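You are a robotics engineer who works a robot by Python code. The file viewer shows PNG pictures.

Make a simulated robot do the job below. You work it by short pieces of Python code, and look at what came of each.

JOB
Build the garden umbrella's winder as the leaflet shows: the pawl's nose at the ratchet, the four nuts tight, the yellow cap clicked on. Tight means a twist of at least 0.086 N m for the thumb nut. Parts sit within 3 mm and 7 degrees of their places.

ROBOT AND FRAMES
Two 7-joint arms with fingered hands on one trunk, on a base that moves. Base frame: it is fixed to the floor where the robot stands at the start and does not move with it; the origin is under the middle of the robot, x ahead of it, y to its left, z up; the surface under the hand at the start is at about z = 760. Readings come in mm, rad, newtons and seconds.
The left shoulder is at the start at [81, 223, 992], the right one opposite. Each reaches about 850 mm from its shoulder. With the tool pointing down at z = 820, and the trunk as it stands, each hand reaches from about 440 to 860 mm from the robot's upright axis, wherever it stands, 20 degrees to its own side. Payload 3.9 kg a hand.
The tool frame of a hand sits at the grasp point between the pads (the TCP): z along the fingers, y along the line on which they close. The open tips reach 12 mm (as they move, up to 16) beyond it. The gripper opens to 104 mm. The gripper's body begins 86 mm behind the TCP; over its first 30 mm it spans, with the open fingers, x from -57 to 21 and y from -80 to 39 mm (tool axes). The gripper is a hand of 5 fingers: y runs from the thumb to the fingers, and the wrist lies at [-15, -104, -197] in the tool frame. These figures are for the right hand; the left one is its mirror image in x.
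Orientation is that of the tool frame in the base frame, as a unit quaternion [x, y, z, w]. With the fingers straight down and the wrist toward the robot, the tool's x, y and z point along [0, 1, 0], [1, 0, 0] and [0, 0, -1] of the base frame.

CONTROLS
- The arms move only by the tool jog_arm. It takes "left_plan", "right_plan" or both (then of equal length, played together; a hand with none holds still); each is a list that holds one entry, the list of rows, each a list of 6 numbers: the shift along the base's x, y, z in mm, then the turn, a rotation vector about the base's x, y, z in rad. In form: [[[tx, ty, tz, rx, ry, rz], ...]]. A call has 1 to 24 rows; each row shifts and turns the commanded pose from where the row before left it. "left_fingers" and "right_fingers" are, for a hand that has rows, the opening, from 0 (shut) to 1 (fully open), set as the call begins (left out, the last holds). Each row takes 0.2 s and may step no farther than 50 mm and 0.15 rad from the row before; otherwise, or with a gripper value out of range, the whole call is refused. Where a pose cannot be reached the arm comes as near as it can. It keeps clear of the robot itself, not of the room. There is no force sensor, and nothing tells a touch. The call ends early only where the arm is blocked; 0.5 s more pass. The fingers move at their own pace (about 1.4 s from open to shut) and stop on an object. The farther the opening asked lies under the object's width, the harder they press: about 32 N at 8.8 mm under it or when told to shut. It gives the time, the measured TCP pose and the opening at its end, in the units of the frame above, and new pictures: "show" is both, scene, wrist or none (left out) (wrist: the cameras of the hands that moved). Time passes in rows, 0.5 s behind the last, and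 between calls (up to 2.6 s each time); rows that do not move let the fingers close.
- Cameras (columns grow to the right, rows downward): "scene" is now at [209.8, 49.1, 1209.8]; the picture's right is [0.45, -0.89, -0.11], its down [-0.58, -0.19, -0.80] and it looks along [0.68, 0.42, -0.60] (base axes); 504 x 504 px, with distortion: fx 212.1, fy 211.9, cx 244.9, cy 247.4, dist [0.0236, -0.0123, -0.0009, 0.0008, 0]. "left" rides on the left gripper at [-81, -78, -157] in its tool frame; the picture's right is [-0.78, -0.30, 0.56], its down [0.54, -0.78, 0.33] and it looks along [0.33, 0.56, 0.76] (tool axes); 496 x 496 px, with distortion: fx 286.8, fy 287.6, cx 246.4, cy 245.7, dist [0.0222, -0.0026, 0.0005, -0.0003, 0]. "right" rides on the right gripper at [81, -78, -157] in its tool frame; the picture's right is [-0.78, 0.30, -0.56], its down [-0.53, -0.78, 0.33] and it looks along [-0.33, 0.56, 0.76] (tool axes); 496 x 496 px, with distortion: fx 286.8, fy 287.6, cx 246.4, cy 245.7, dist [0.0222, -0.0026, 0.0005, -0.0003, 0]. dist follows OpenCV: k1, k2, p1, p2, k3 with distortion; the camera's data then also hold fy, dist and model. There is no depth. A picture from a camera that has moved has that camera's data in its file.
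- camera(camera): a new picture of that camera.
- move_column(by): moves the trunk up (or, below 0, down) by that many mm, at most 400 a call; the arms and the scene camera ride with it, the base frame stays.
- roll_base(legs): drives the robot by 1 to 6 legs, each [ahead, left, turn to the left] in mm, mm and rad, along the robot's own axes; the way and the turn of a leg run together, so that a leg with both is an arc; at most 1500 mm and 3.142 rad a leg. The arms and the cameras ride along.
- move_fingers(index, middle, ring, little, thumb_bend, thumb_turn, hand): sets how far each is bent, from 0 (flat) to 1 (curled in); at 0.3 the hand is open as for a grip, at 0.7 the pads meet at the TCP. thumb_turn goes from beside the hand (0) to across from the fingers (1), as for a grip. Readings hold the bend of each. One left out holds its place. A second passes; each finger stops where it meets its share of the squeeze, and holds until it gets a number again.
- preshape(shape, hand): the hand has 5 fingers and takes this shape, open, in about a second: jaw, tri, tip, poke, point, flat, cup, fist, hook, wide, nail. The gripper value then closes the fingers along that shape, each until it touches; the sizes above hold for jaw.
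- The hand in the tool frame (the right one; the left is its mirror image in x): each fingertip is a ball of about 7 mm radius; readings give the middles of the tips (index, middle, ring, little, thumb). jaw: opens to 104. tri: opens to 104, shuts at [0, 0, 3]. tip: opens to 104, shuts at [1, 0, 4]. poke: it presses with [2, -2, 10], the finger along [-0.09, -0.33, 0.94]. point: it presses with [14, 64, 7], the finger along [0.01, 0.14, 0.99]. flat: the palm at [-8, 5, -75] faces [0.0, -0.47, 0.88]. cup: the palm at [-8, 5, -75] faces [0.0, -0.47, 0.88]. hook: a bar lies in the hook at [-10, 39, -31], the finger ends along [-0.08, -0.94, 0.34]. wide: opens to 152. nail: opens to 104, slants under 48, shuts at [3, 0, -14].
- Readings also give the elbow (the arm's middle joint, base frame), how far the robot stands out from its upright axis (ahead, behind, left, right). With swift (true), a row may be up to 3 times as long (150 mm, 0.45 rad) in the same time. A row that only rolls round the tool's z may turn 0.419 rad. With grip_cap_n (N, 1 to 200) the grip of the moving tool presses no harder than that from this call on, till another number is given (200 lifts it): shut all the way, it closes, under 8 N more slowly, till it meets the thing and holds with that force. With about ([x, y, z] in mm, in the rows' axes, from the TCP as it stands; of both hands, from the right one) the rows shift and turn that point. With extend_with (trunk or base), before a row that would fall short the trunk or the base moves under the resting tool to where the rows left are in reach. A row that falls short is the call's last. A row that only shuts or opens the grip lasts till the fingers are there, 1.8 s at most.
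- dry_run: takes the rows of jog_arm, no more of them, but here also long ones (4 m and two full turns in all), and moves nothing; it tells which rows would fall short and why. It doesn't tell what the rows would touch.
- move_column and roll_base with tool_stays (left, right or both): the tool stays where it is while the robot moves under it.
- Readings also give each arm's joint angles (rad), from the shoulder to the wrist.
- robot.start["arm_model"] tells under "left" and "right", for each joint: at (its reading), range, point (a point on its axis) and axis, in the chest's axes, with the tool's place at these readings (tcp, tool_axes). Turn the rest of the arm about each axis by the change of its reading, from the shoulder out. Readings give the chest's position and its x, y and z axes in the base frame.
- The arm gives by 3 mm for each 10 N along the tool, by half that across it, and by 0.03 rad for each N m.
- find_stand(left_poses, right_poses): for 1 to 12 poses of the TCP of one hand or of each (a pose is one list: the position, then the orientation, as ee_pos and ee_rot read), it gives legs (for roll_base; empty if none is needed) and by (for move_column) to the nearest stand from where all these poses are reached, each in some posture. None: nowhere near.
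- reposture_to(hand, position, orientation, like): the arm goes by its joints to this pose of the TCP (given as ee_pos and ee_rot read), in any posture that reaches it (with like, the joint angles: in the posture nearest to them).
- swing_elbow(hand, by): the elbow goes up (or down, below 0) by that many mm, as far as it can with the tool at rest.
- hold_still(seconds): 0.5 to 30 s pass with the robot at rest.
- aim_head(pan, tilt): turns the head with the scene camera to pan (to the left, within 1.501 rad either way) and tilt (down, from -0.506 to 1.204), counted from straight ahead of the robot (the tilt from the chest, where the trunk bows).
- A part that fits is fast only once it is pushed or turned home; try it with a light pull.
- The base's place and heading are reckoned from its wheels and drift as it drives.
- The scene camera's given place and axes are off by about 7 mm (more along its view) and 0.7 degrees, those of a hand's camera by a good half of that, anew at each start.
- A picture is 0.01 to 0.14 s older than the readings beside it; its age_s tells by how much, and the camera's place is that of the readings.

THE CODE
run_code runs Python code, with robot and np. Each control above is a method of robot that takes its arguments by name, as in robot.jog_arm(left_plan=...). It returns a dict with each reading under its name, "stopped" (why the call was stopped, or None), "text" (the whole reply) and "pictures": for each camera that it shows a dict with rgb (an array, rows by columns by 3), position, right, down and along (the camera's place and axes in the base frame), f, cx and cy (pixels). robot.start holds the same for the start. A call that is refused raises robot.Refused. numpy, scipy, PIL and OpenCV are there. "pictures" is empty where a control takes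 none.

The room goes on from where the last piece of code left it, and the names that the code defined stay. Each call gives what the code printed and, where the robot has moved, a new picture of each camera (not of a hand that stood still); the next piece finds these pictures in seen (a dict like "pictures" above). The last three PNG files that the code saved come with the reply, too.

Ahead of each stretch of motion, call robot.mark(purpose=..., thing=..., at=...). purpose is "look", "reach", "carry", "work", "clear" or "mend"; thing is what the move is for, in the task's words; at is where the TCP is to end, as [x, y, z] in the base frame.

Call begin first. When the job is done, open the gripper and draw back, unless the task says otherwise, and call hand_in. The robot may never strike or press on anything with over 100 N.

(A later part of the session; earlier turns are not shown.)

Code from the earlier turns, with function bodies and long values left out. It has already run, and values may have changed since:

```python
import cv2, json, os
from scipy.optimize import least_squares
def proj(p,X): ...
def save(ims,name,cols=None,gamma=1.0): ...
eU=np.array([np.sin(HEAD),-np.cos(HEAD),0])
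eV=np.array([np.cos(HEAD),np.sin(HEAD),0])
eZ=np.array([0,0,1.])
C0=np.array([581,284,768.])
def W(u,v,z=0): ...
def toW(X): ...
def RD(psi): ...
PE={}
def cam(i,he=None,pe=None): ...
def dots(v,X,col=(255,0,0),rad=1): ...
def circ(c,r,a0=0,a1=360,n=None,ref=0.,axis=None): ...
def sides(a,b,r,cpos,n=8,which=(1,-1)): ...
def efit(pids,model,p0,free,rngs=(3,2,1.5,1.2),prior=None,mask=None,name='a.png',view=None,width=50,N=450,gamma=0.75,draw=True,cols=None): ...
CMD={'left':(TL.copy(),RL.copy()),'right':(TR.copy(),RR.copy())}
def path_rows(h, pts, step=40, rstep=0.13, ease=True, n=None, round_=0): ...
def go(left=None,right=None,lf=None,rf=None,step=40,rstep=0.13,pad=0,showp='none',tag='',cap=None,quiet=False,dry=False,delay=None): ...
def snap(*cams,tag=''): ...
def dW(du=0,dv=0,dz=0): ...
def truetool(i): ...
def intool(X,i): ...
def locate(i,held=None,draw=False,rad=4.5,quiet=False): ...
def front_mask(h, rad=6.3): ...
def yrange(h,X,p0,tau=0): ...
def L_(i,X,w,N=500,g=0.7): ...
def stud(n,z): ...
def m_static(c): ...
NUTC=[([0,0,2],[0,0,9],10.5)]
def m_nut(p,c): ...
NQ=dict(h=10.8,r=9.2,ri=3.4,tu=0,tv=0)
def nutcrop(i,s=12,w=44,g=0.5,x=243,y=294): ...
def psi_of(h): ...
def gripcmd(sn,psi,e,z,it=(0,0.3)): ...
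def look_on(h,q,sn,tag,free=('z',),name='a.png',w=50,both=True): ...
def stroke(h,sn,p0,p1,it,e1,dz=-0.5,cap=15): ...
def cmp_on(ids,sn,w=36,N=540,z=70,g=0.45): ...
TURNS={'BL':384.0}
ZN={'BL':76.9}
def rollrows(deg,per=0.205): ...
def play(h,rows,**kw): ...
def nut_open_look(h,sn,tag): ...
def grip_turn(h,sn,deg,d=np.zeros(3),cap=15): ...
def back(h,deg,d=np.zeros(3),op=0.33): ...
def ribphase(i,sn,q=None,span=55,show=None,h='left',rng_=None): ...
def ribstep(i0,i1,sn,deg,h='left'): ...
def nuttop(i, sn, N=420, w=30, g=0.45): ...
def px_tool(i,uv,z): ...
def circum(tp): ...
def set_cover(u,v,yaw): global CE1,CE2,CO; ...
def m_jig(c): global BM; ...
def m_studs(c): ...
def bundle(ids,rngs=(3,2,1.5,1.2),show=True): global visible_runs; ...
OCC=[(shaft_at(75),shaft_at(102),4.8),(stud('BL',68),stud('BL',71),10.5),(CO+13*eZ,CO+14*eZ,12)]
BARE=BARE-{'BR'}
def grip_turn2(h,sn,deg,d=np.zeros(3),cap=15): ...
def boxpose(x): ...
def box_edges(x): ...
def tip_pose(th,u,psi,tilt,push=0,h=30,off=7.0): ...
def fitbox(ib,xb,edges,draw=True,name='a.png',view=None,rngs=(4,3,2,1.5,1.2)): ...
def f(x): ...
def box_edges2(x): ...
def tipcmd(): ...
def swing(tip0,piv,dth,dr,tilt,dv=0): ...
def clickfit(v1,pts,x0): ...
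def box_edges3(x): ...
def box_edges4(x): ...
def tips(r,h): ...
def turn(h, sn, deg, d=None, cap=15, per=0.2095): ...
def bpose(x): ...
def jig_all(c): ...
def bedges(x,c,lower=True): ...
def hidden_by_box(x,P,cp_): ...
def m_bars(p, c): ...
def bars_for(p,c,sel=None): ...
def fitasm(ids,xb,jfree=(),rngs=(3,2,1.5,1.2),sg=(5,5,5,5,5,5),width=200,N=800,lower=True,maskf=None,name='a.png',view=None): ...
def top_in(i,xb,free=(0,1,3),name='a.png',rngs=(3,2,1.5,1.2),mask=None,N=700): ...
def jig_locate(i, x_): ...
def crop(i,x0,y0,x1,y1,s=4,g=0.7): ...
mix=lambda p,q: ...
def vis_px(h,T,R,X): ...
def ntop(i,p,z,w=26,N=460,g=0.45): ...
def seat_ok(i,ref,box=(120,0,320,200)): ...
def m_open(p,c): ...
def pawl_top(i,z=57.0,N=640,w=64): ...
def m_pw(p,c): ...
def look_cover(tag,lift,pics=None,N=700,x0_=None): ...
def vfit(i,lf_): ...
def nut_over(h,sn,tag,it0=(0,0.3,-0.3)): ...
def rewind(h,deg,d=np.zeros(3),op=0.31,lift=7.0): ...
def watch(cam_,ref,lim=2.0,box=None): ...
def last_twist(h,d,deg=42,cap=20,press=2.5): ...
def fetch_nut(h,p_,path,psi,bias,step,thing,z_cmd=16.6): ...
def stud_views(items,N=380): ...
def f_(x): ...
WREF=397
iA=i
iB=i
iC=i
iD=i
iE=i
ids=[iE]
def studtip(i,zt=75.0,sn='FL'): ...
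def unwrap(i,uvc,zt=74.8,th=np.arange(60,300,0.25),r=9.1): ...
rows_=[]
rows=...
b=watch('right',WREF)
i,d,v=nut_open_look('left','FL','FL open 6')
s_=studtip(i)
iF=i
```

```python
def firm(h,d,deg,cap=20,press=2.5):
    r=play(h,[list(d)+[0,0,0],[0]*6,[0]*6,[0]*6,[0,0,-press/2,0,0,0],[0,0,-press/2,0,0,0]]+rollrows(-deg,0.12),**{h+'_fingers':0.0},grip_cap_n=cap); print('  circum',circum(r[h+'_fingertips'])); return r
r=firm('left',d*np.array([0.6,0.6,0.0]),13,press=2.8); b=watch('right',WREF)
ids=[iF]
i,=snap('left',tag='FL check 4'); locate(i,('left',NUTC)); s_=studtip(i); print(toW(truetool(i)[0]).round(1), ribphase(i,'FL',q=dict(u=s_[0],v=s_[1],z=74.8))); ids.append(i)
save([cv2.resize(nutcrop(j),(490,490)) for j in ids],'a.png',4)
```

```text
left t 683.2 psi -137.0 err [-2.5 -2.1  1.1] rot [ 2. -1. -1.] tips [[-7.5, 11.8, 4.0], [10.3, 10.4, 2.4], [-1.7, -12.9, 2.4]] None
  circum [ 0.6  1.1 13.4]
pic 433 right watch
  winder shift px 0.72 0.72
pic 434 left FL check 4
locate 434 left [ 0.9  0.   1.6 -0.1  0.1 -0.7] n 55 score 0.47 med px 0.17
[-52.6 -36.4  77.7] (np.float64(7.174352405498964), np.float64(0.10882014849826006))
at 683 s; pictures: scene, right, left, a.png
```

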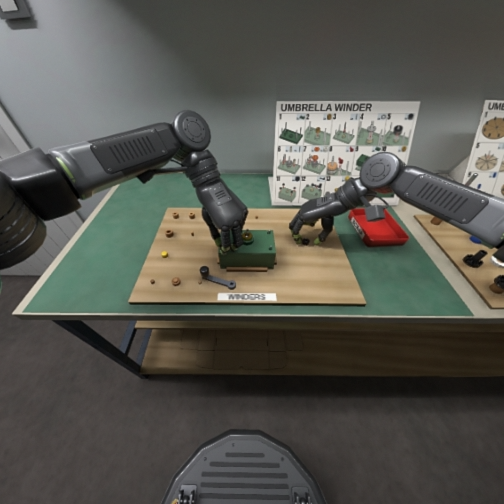

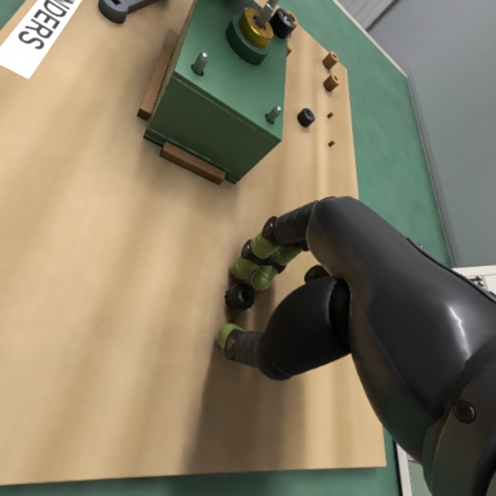

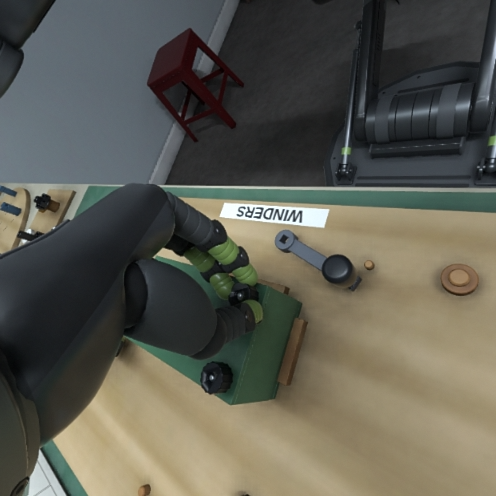

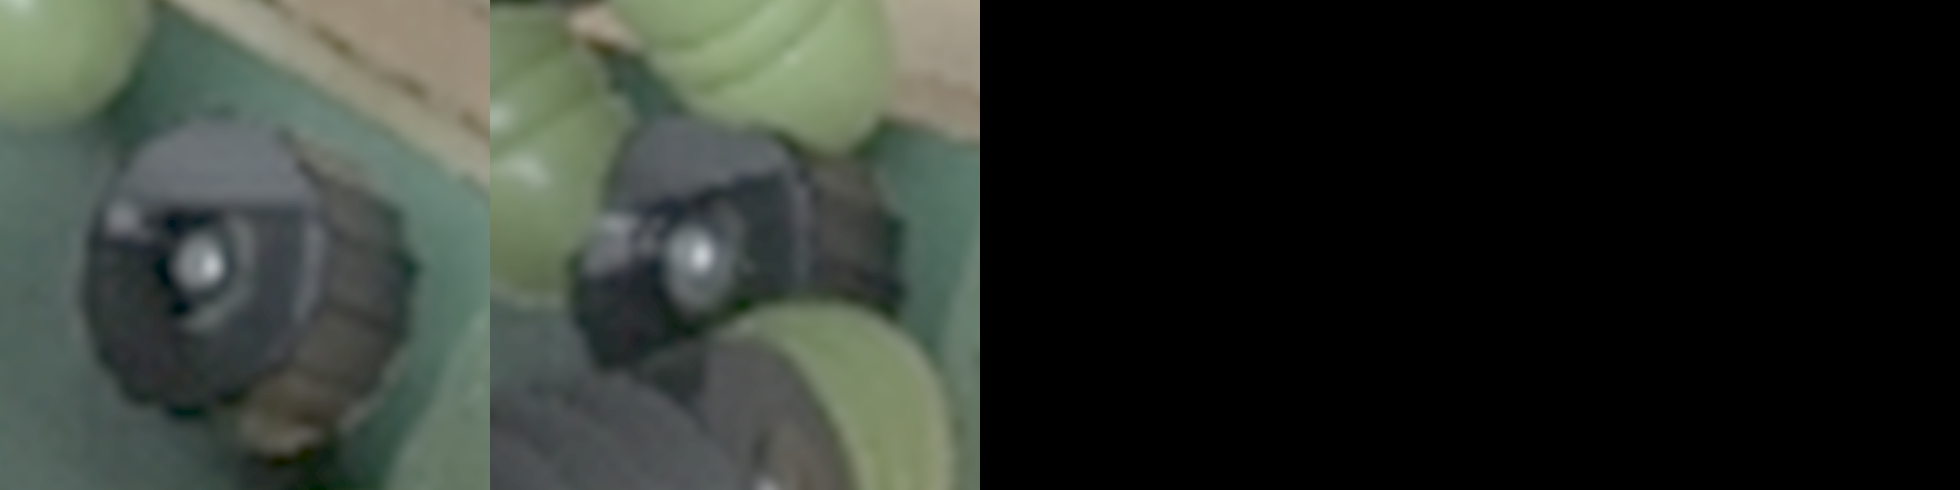

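```python
for k in range(2):
    r=play('left',rollrows(-13,0.12),left_fingers=0.0,grip_cap_n=20); cc=circum(r['left_fingertips']); print(cc); b=watch('right',WREF)
    i,=snap('left',tag='FL check %d'%(k+5)); locate(i,('left',NUTC)); s_=studtip(i); print(toW(truetool(i)[0]).round(1), ribphase(i,'FL',q=dict(u=s_[0],v=s_[1],z=74.8))); ids.append(i)
    if abs(r['left_fingertips'][4][0])>6: break
save([cv2.resize(nutcrop(j),(490,490)) for j in ids],'a.png',4)
def unw(ids,sn='FL',th0=30,th1=290,name='b.png'):
    rows_=[]
    for j in ids:
        s_=studtip(j,sn=sn); g,a0=unwrap(j,s_,th=np.arange(th0,th1,0.2))
        for a in np.arange(-720+18,720,360/14):
            x=int((a-th0)/0.2)
            if 0<=x<g.shape[1]: g[:12,x]=(255,0,0); g[-8:,x]=(255,0,0)
        rows_.append(g)
    save([np.vstack(rows_)],name)
unw([iE]+ids)
```

```text
left t 684.2 psi -150.0 err [-0.7 -1.   2.4] rot [ 0. -4.  2.] tips [[-8.3, 12.5, 4.7], [9.9, 9.8, 2.8], [-4.9, -13.1, 2.8]] None
[-0.7  0.9 13.8]
pic 435 right watch
  winder shift px 0.21 -0.18
pic 436 left FL check 5
locate 436 left [ 0.6  0.6  0.7 -0.1 -0.   0.3] n 61 score 0.49 med px 0.21
[-51.4 -35.5  78.1] (np.float64(21.689363899354646), np.float64(0.07245410950323253))
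left t 685.1 psi -163.0 err [-0.1 -0.5  0.2] rot [ 0. -7.  1.] tips [[-8.3, 12.5, 4.7], [9.5, 9.2, 3.2], [-1.6, -12.9, 3.3]] None
[-1.2  1.2 13.3]
pic 437 right watch
  winder shift px 0.45 -0.09
pic 438 left FL check 6
locate 438 left [0.2 0.1 2.5 0.9 1.7 4.4] n 124 score 0.52 med px 0.16
[-50.5 -35.4  77.7] (np.float64(21.012976935498436), np.float64(0.10211245365189295))
at 685 s; pictures: scene, left, a.png, b.png
```

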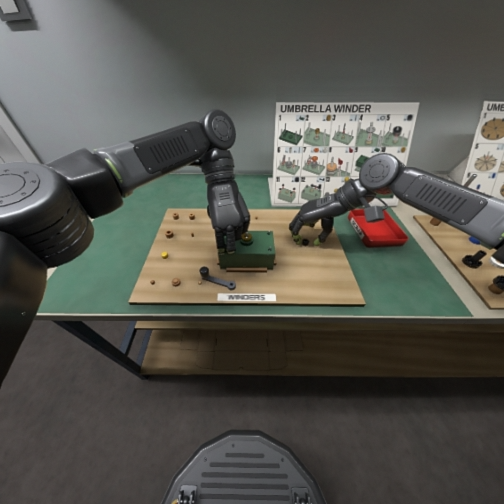

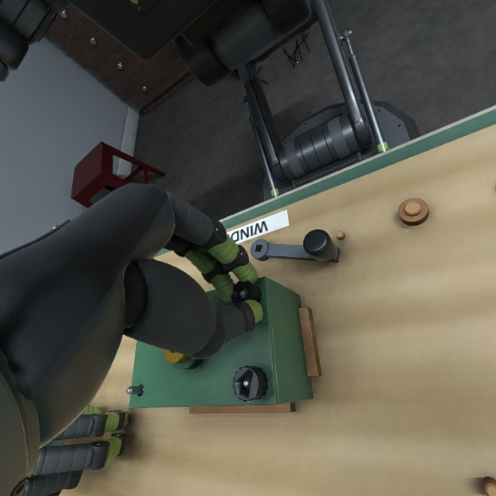

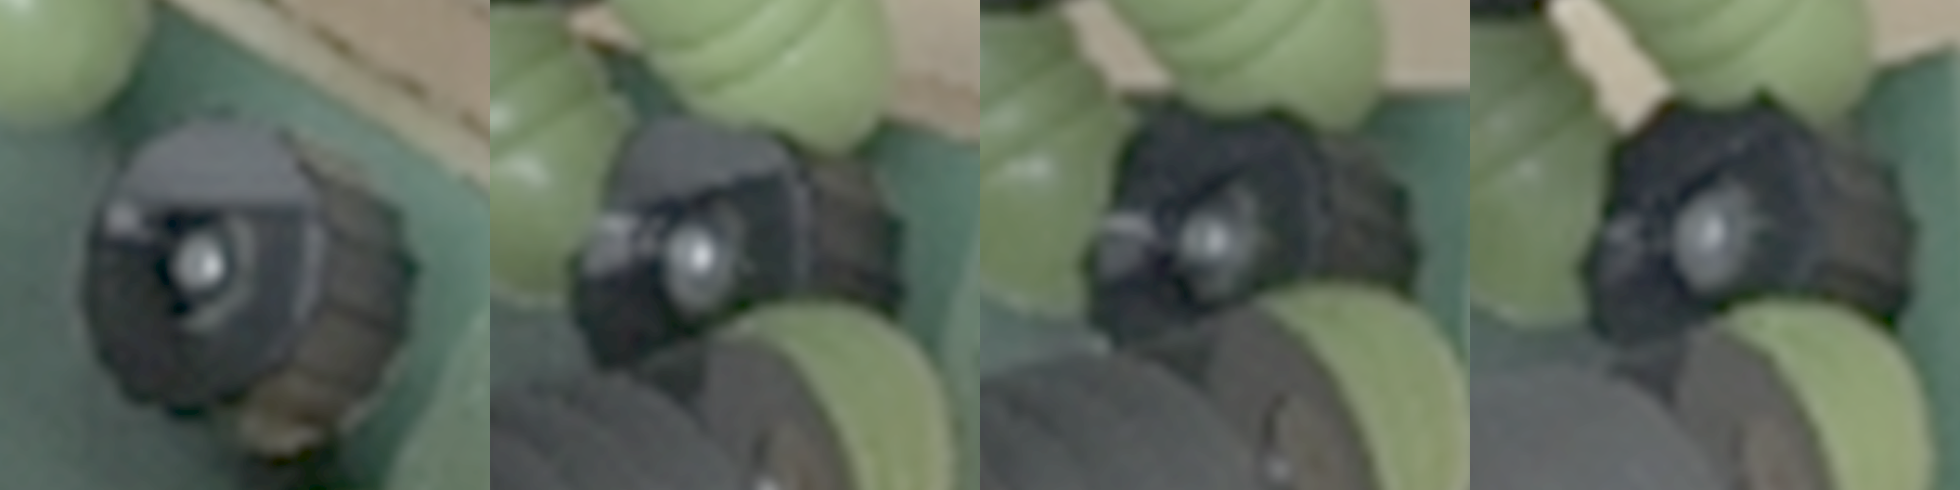

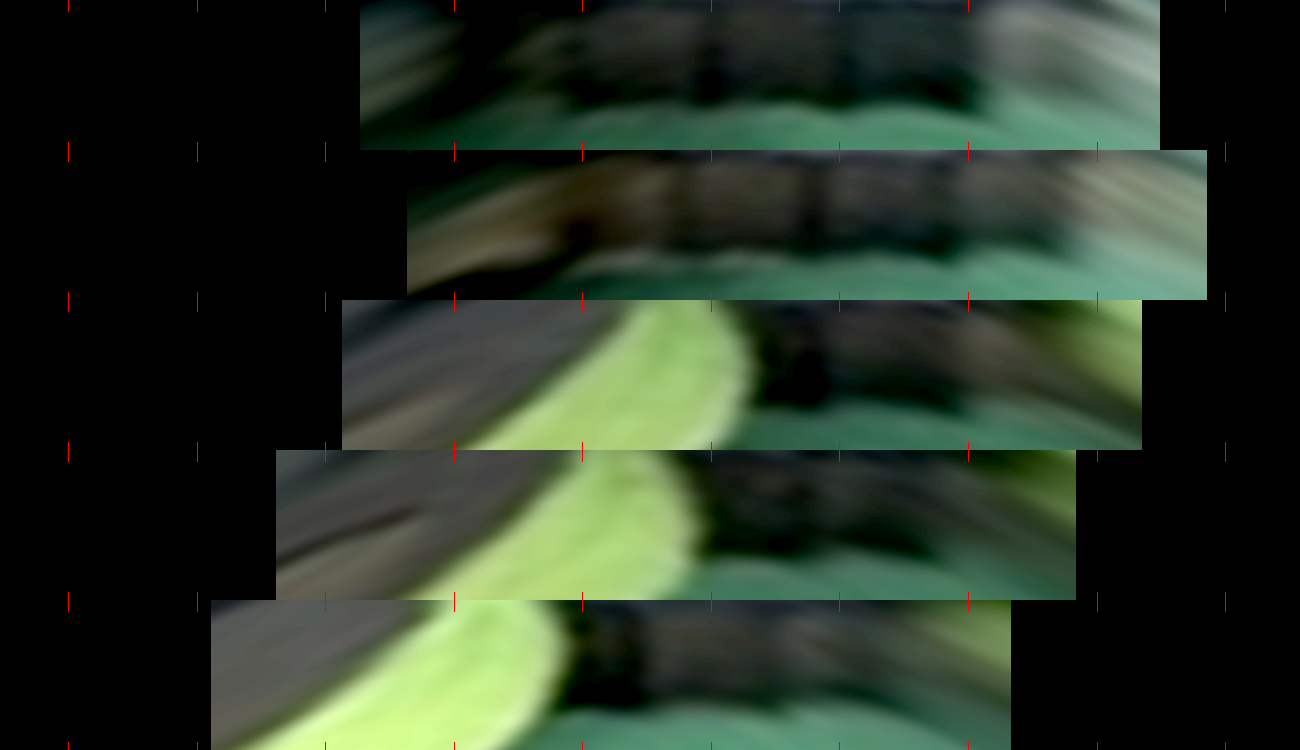

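```python
robot.mark(purpose='clear',thing='the second thumb nut',at=[float(x) for x in W(-168,50,97)])
r=play('left',[[0]*6,[0,0,2.5,0,0,0],[0,0,4.5,0,0,0],[0,0,8,0,0,0],[0,0,9,0,0,0]],left_fingers=0.33); b=watch('right',WREF)
r=go(left=[(W(-110,0,104),RD(-115)),(W(-168,50,97),RD(-68))],step=30,rstep=0.14)
b=watch('right',WREF); BARE.discard('FL'); OCC.append((stud('FL',66),stud('FL',69),10.5))
i,=snap('left',tag='observer'); v=locate(i,draw=True); WREFL=i; save([v],'a.png')
```

```text
left t 688.4 psi -163.0 err [-1.2 -2.2 -1.8] rot [ 1. -3. -6.] tips [[-9.0, 24.3, 4.0], [9.0, 23.4, 4.3], [0.3, -26.4, 3.0]] None
pic 439 right watch
  winder shift px 0.33 -0.07
left t 691.8 W [-168.5   48.3   95.6] psi -68.2 tilt 0.1 w 34.1 q [2.168, 0.672, -1.934, 1.265, 2.313, -1.023, -0.792] stopped None
   err(meas-cmd) uvz [-0.5 -1.7 -1.4] rot mrad [-1.  2. -4.] tips [[-9.0, 24.3, 4.0], [9.0, 23.4, 4.3], [0.3, -26.4, 3.0]]
pic 440 right watch
  winder shift px 0.54 0.33
pic 441 left observer
locate 441 left [ 0.4  1.9 -0.3  2.7  0.7  5.4] n 200 score 0.65 med px 0.15
at 692 s; pictures: scene, left, a.png
```

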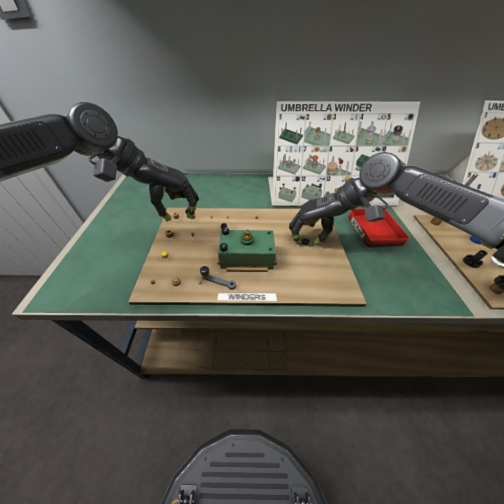

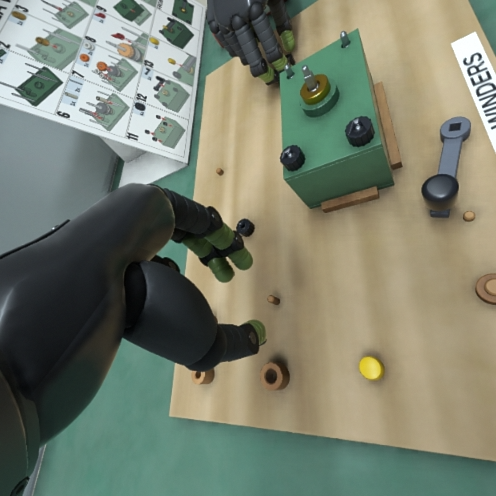

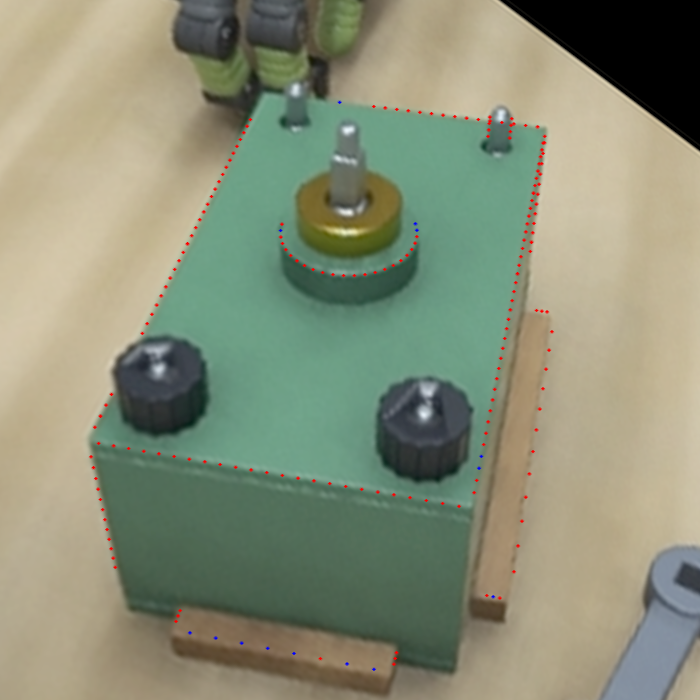

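```python
i=440; v=locate(i,draw=True); print(toW(truetool(i)[0]).round(1), toW(CMD['right'][0]).round(1))
pe=PE[i].copy(); PE[i]=np.zeros(6)
q,vs=efit([i],m_nut,dict(NQ,u=166,v=44,z=16),['u','v'],mask=front_mask('right'),rngs=(4,3,2,1.5,1.2),width=55,N=380,gamma=0.5,name=None); X=W(q['u'],q['v'],16); print(intool(X,i).round(1)); qn=q; PE[i]=pe
sv=stud_views([(440,'BR'),(440,'FR'),(441,'BR'),(441,'FR')])
save(vs+sv,'a.png'); save([v],'b.png'); print(NUTC, toW(stud('BR',0)), toW(stud('FR',0)), TURNS, ZN)
```

```text
locate 440 right [ 1.1 -0.2  0.9 -1.   2.1  2.4] n 163 score 0.64 med px 0.13
[167.6  44.5  16.2] [170.   45.   16.5]
u=164.01(0.08) v=42.45(0.09) | med res px 0.18
[ 1.8  2.9 -0.7]
[([0, 0, 2], [0, 0, 9], 10.5)] [56.19897591 17.99596398  0.        ] [ 56.40441535 -36.00364523   0.        ] {'BL': np.int64(966), 'BR': np.int64(-161), 'FL': np.int64(1158)} {'BL': 74.8, 'BR': np.float64(78.5699486229908), 'FL': 74.8}
at 692 s; pictures: a.png, b.png
```

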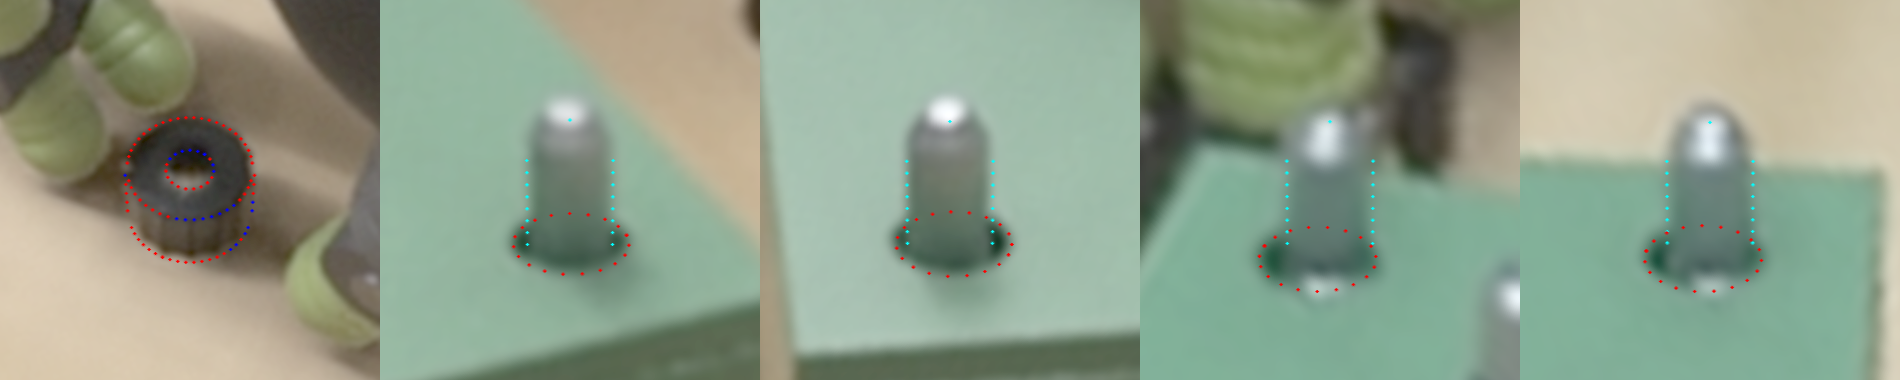

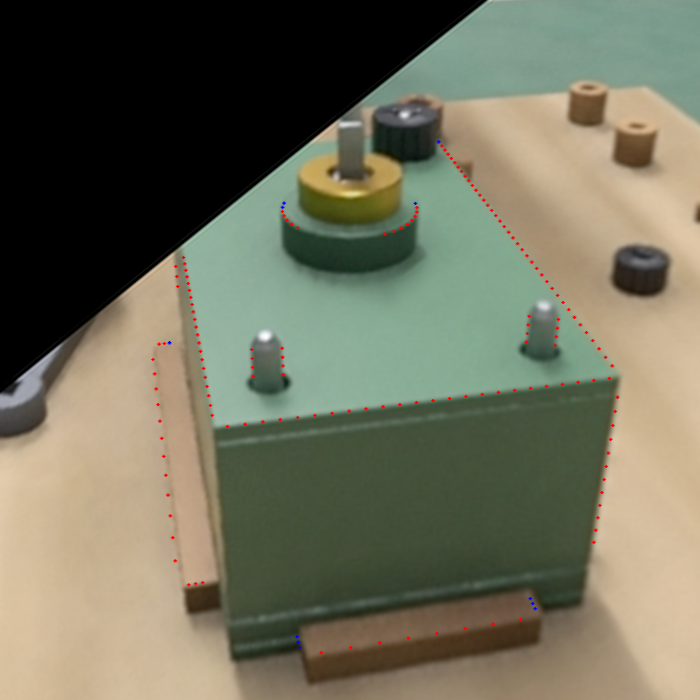

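```python
import linecache
BOXL=(160,215,285,400)
robot.mark(purpose='reach',thing='the third thumb nut',at=[float(x) for x in W(165,43,16)])
R0=CMD['right'][1]; dd=R0@np.array([1.9,2.7,-0.7])
r=go(right=[(CMD['right'][0]+dd,None)],pad=1)
i,=snap('right',tag='nut3 between'); PE[i]=np.zeros(6)
q,v2=efit([i],m_nut,dict(NQ,u=qn['u'],v=qn['v'],z=16),['u','v'],mask=front_mask('right'),rngs=(3,2,1.5,1.2),width=55,N=500,gamma=0.5,name=None); it=intool(W(q['u'],q['v'],16),i); print(it.round(1),toW(truetool(i)[0]).round(1)); save(v2,'a.png')
```

```text
right t 692.5 W [163.9  42.4  16.5] psi 76.1 tilt 0.5 w 31.6 q [1.843, 0.679, -1.618, 1.251, 2.073, -1.093, -0.883] stopped None
   err(meas-cmd) uvz [-3.  -1.4 -0.7] rot mrad [-8.  0.  2.] tips [[7.7, 22.8, 3.6], [-9.1, 22.7, 2.9], [-0.2, -24.3, 3.5]]
pic 442 right nut3 between
u=163.44(0.08) v=42.83(0.09) | med res px 0.17
[-0.3  0.6  0.5] [163.9  42.4  16.5]
at 692 s; pictures: scene, a.png
```

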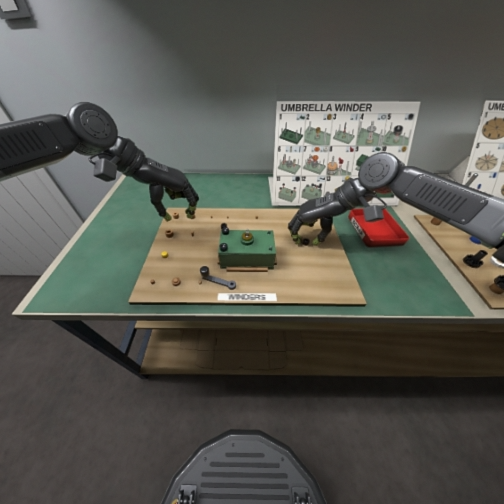

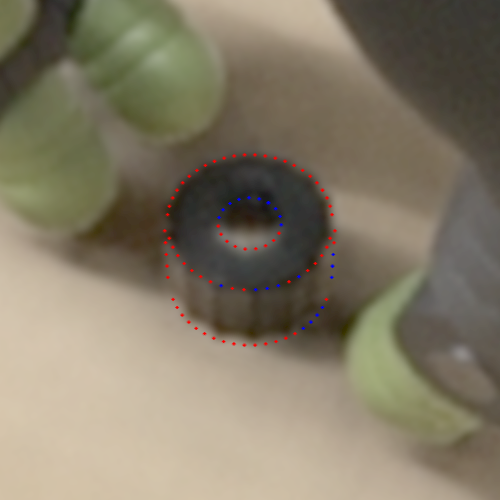

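```python
r=go(right=[(CMD['right'][0]+dW(0,0,-0.6),None)],rf=0.0,cap=10,pad=2); T0=CMD['right'][0]; S=toW(stud('BR',0)); print(circum(r['right_fingertips']),S,yrange('right',stud('BR',78),0))
PL=[(T0+dW(0,0,10),None),(T0+dW(-12,-3,60),RD(90)),(W(110,30,100),RD(110)),(W(S[0]+7,S[1]+2,97),RD(126)),(W(S[0]+2.0,S[1]+1.3,90),RD(128))]
rows,_=path_rows('right',PL+[(W(S[0],S[1],77),RD(128-k)) for k in (0,80,160,243)],60,0.5); print(robot.dry_run(right_plan=[rows])['text'][:160])
robot.mark(purpose='carry',thing='the third thumb nut',at=[float(x) for x in PL[-1][0]])
r=go(right=PL,step=[5,18,22,16,4],rstep=0.149)
i0,Xn=nut_over('right','BR','nut over BR'); watch('left',WREFL,box=BOXL)
```

```text
right t 694.2 W [163.6  42.6  16.1] psi 76.1 tilt 0.3 w 10.8 q [1.841, 0.679, -1.616, 1.251, 2.073, -1.091, -0.885] stopped None
   err(meas-cmd) uvz [-3.3 -1.2 -0.5] rot mrad [-6.  0.  2.] tips [[8.9, 11.7, 3.6], [-8.1, 11.7, 3.5], [1.3, -13.5, 2.6]]
[ 0.4  1.  13.7] [56.19897591 17.99596398  0.        ] [-114, 144]
every row is in reach
right fingertips at the last pose, as now bent (base frame): [[610.0, 219.0, 840.0], [594.0, 224.0, 840.0], [583.0, 247.0, 905.0], [573.0,
right t 698.0 W [55.3 19.3 91.2] psi 128.0 tilt 0.3 w 9.6 q [1.902, 0.176, -1.471, 0.703, 2.18, -1.754, -1.604] stopped None
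   err(meas-cmd) uvz [-2.9 -0.   1.2] rot mrad [-2. -5.  1.] tips [[8.9, 11.7, 3.6], [-8.3, 12.4, 4.1], [1.3, -13.5, 2.6]]
pic 443 right nut over BR
locate 443 right [ 0.1 -1.  -0.6  1.  -0.1  0.8] n 110 score 0.53 med px 0.20
u=56.59(0.09) v=18.92(0.08) | med res px 0.30
nut in tool [ 0.4 -0.  -0.3] circum [-0.1  1.1 13.9] stud in tool [ 0.9  0.9 15.2] true [56.3 19.2 90.6] true-cmd [-1.9 -0.1  0.6]
pic 444 left watch
  winder shift px -0.13 -0.33
at 698 s; pictures: scene, right, a.png
```

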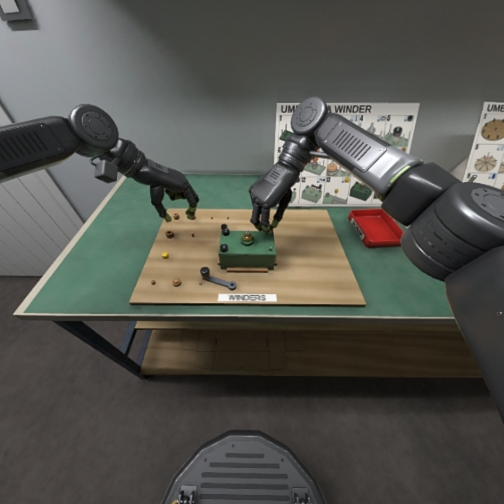

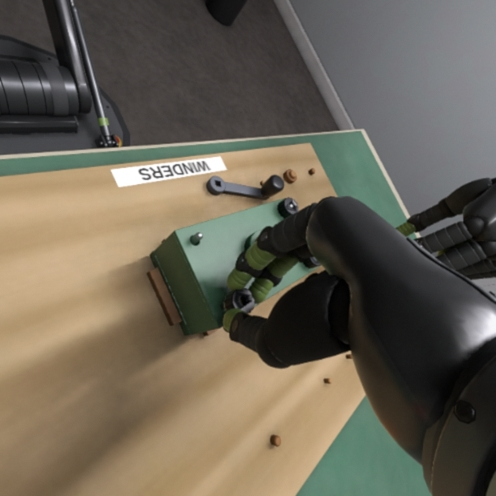

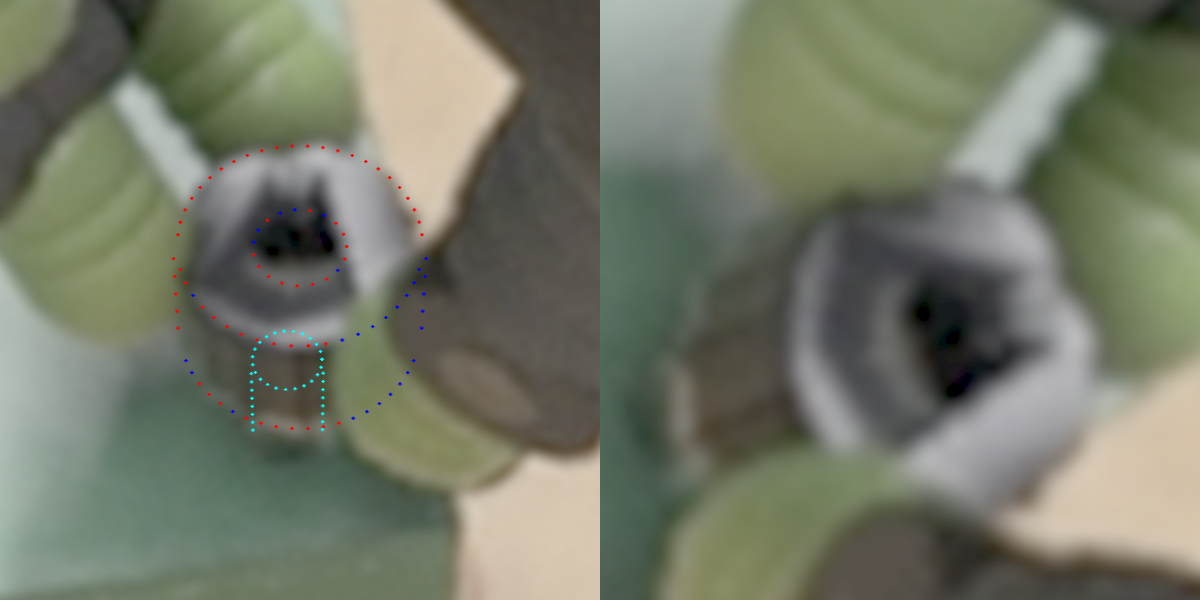

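```python
locate(444); v=L_(444,stud('BR',80),45,600); p_=toW(Xn)
dots(v,np.vstack([circ(Xn,9.2),circ(Xn-10.8*eZ,9.2)]),(255,0,0)); dots(v,np.vstack([circ(stud('BR',75),2.7)]+sides(stud('BR',64),stud('BR',74),2.8,v['position'],8)),(0,255,255)); save([v],'a.png')
```

```text
locate 444 left [-0.3  0.2 -1.4 -0.5  1.3  3.2] n 204 score 0.63 med px 0.17
at 698 s; pictures: a.png
```

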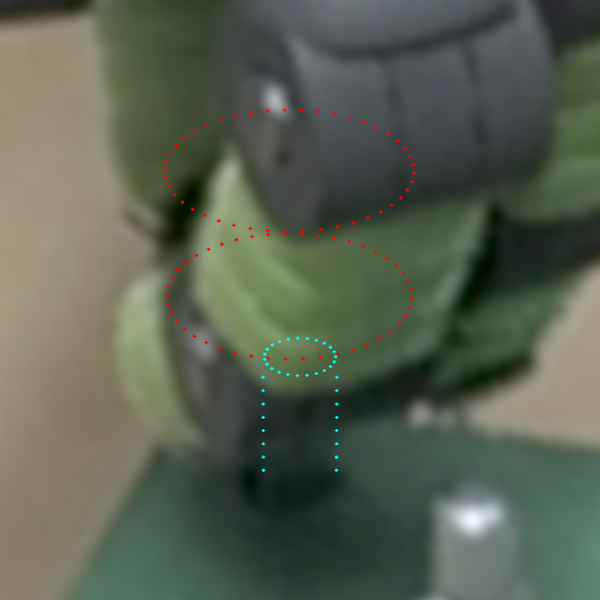

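```python
T,R=truetool(i0); d=R@np.array([0.6,0.6,0]); d[2]=0; print(toW(C0+d))
T0=CMD['right'][0]; r=go(right=[(T0+d+dW(0,0,-0.8),None),(T0+d+dW(0,0,-11.7),None)],step=[1.2,2.3])
i1,Xn=nut_over('right','BR','nut on BR'); b=watch('left',WREFL,box=BOXL)
```

```text
[-0.1023001  -0.84232672  0.        ]
right t 699.7 W [56.  17.3 80.2] psi 128.0 tilt 0.4 w 10.5 q [1.897, 0.188, -1.513, 0.726, 2.208, -1.721, -1.613] stopped None
   err(meas-cmd) uvz [-2.1 -1.2  1.9] rot mrad [ 1. -6.  1.] tips [[8.0, 10.6, 3.8], [-8.6, 10.7, 3.7], [1.3, -13.5, 2.6]]
pic 445 right nut on BR
locate 445 right [ 0.3 -0.9 -0.9 -0.1  0.1 -2.2] n 100 score 0.54 med px 0.17
u=56.91(0.08) v=18.09(0.10) | med res px 0.21
nut in tool [-0.5 -0.4 -0.3] circum [-0.4  0.4 13.2] stud in tool [-0.8  0.2  3.9] true [56.9 17.5 79.3] true-cmd [-1.2 -1.   1. ]
pic 446 left watch
  winder shift px 0.01 0.25
at 700 s; pictures: scene, right, a.png
```

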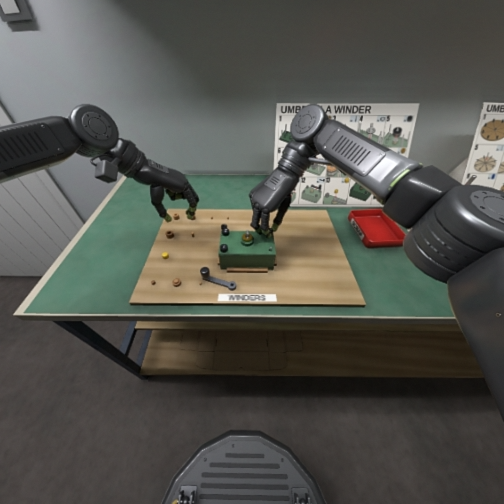

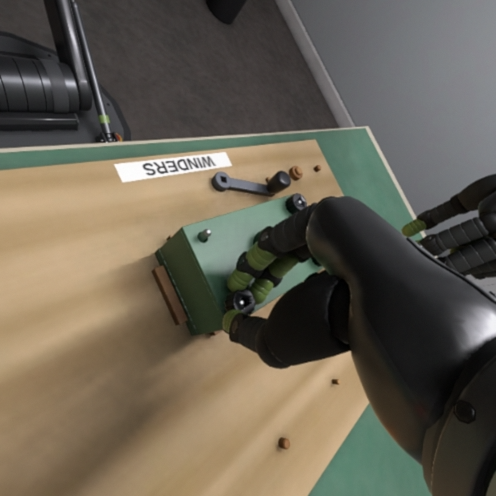

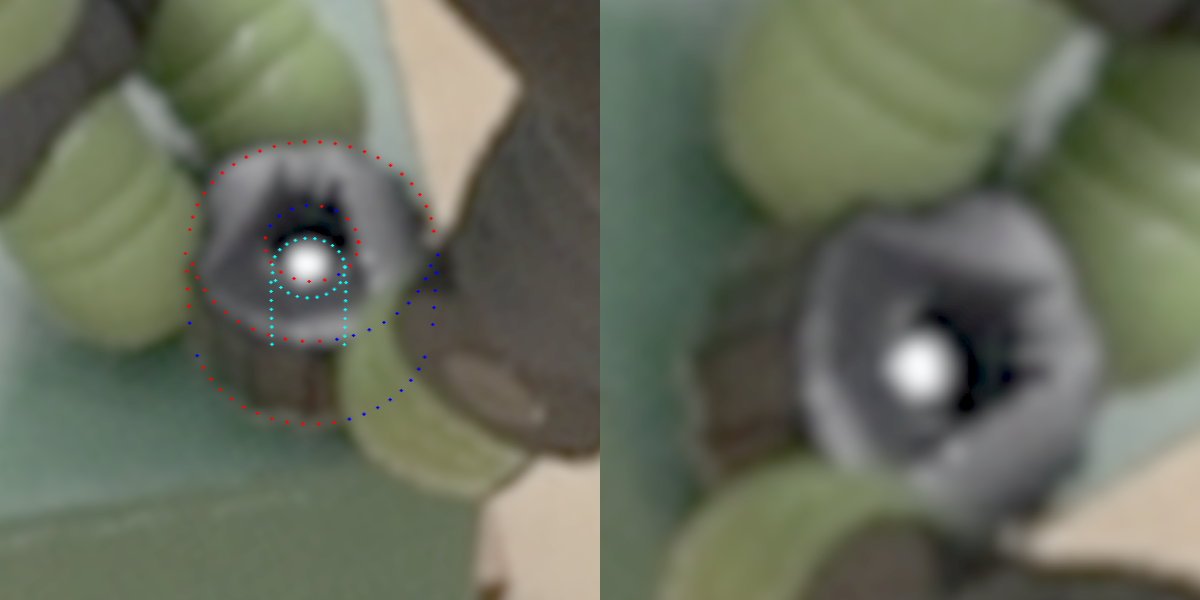

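```python
robot.mark(purpose='work',thing='the third thumb nut',at=[float(x) for x in CMD['right'][0]])
r=play('right',[[0,0,-0.8,0,0,0],[0,0,-0.8,0,0,0]]+rollrows(-236,0.2)); TURNS['BR']=236; ZN['BR']=78-236/360; print(circum(r['right_fingertips']))
a,=snap('right',tag='BR on 1'); watch('left',WREFL,box=BOXL); locate(a,('right',NUTC)); print(toW(truetool(a)[0]),toW(CMD['right'][0]))
save([nutcrop(a,x=240,y=297)]+cmp_on([a],'BR',N=528),'b.png')
```

```text
right t 704.8 psi -108.0 err [-2.9 -0.9 -1.1] rot [0. 2. 2.] tips [[7.8, 9.9, 3.6], [-9.0, 8.2, 3.2], [0.0, -10.3, 2.3]] None
[ 0.1  1.7 11.2]
pic 447 right BR on 1
pic 448 left watch
  winder shift px 0.11 -0.05
locate 447 right [ 1.5 -0.2  0.1 -0.3  2.8  1.4] n 85 score 0.50 med px 0.17
[55.60419576 19.01642213 75.67743098] [58.09667581 18.45363726 76.7       ]
at 705 s; pictures: scene, right, b.png
```

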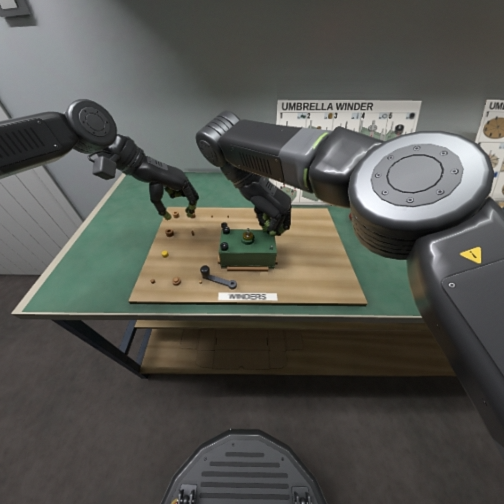

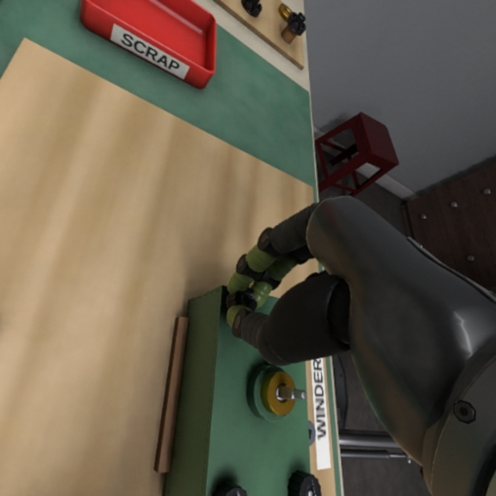

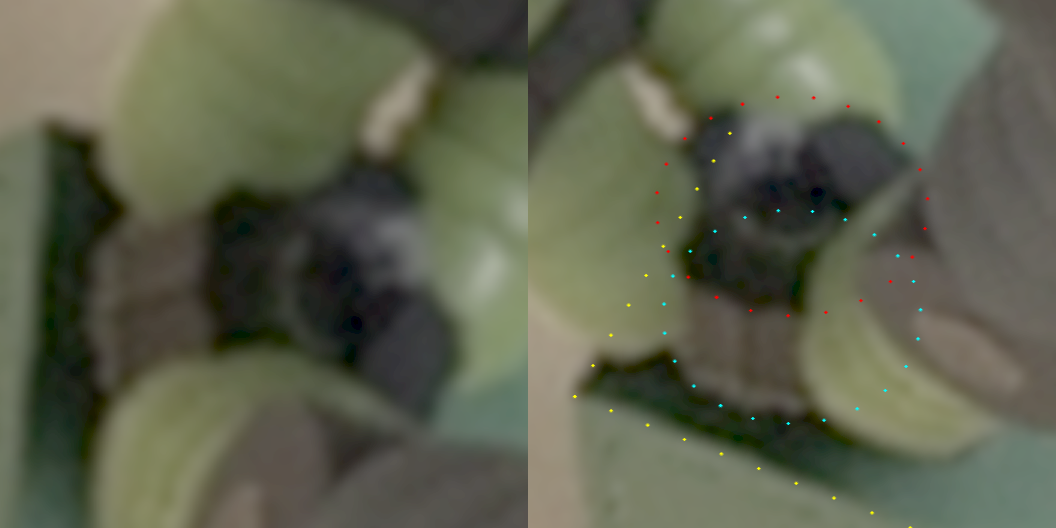

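```python
r=play('right',[[0]*6,[0,0,1.0,0,0,0],[0,0,1.5,0,0,0]],right_fingers=0.31); watch('left',WREFL,box=BOXL)
i,d,v=nut_open_look('right','BR','BR open'); print(toW(truetool(i)[0]))
save([v['rgb'],cv2.resize(nutcrop(i,x=240,y=297),(500,500))]+cmp_on([i],'BR',N=500),'b.png')
```

```text
right t 707.1 psi -108.0 err [-2.3  0.  -0.3] rot [0. 4. 2.] tips [[8.4, 22.8, 4.4], [-8.8, 23.2, 3.4], [0.1, -25.4, 3.6]] None
pic 449 left watch
  winder shift px -0.21 -0.02
pic 450 right BR open
u=56.18(0.06) v=18.25(0.08) | med res px 0.20
nut in tool [-0.9  0.7  0.3] correction [ 0.2 -1.   0.6]
[55.76609916 19.28651436 77.64938646]
at 707 s; pictures: scene, right, b.png
```

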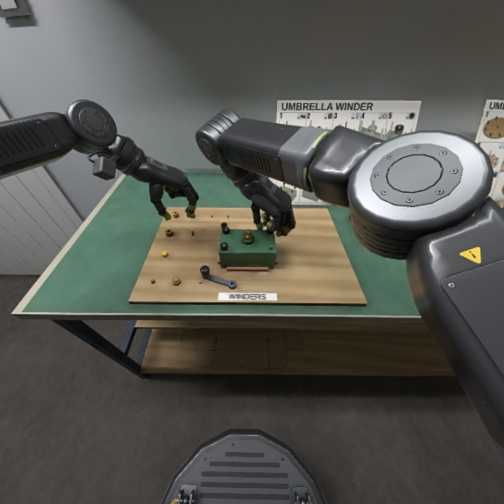

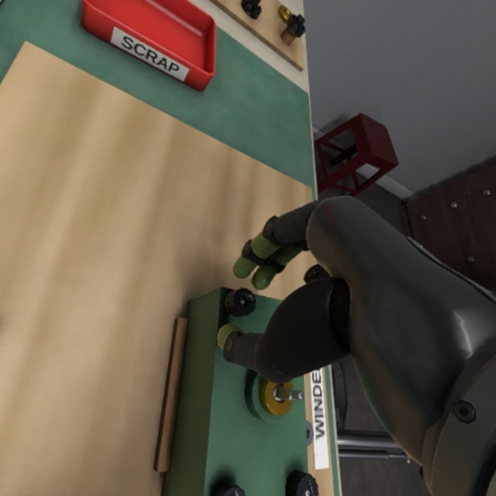

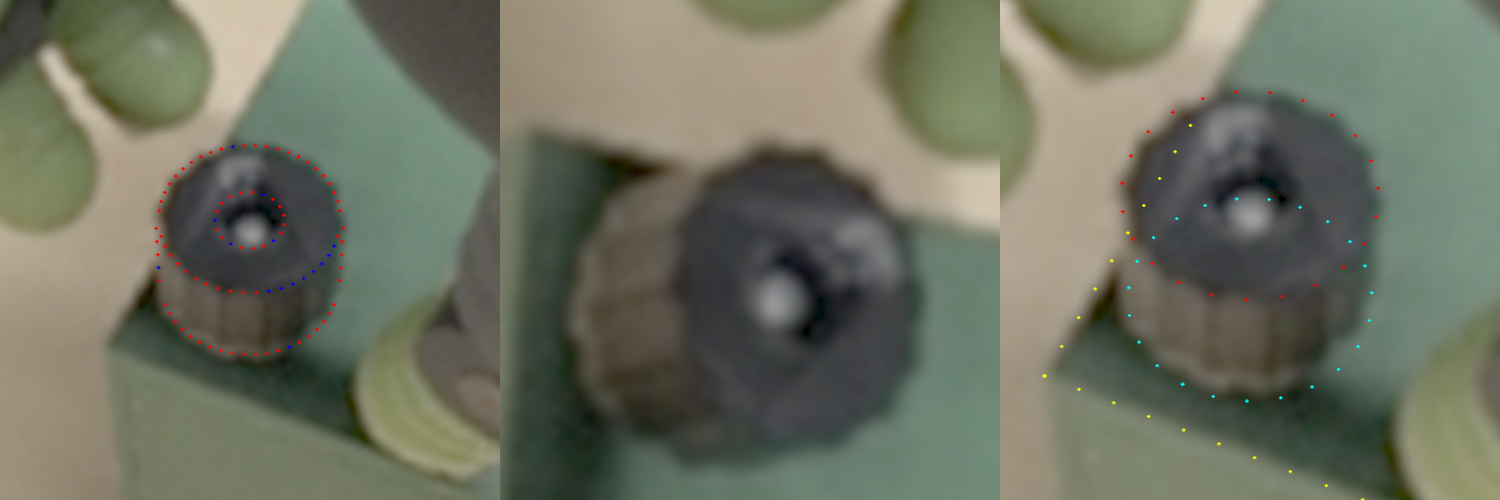

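```python
r=play('right',[[0,0,4.5,0,0,0]]+rollrows(236,0.3)+[list(dW(-0.3,0.2,-4))+[0,0,0],[0,0,-2.3,0,0,0]]); b=watch('left',WREFL,box=BOXL)
i,d,v=nut_open_look('right','BR','BR open 2'); print(toW(CMD['right'][0]).round(1),toW(truetool(i)[0]).round(1)); save([v['rgb']],'a.png')
```

```text
right t 710.9 psi 128.0 err [-1.2 -0.7 -0.8] rot [-1.  2.  1.] tips [[8.4, 22.8, 4.4], [-8.8, 23.2, 3.4], [0.1, -25.4, 3.6]] None
pic 451 left watch
  winder shift px -0.19 -0.03
pic 452 right BR open 2
u=55.88(0.08) v=18.12(0.06) | med res px 0.25
nut in tool [-0.8  0.5 -1.1] correction [-0.8  0.5  2. ]
[57.8 18.7 77.4] [56.8 17.8 76.3]
at 711 s; pictures: scene, right, a.png
```

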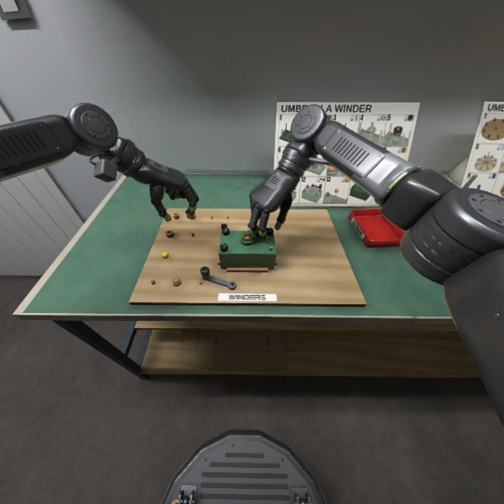

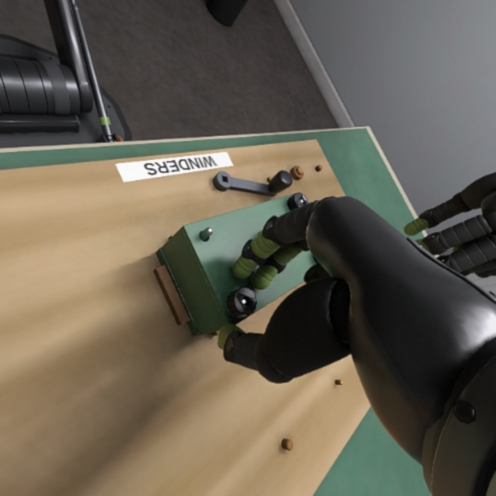

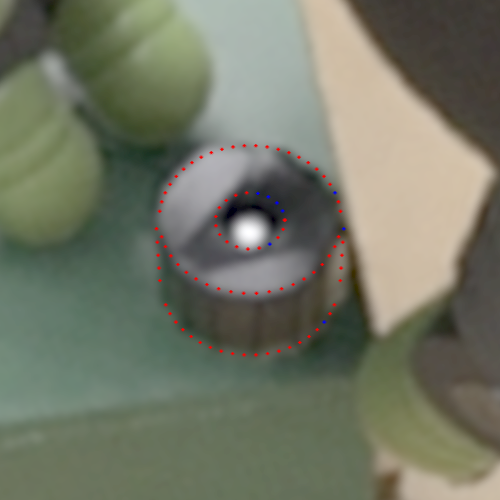

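```python
r=turn('right','BR',236,d*np.array([0.5,0.5,0.6]),cap=10); watch('left',WREFL,box=BOXL)
a,=snap('right',tag='BR after 2'); locate(a,('right',NUTC)); print(toW(truetool(a)[0]).round(1),toW(CMD['right'][0]).round(1))
save([nutcrop(a,x=240,y=297)]+cmp_on([a],'BR',N=528),'b.png')
```

```text
right t 716.2 psi -108.0 err [-1.7 -1.  -0.3] rot [-4.  2. -0.] tips [[8.5, 11.4, 4.9], [-10.3, 9.3, 3.9], [-0.5, -14.1, 3.4]] None
  circum [ 0.2  0.4 13.7] turns 470
pic 453 left watch
  winder shift px -0.17 0.22
pic 454 right BR after 2
locate 454 right [-0.2 -0.5 -2.  -2.   4.2 -1.8] n 85 score 0.54 med px 0.19
[56.2 17.6 76.3] [57.4 18.9 78.6]
at 716 s; pictures: scene, right, b.png
```

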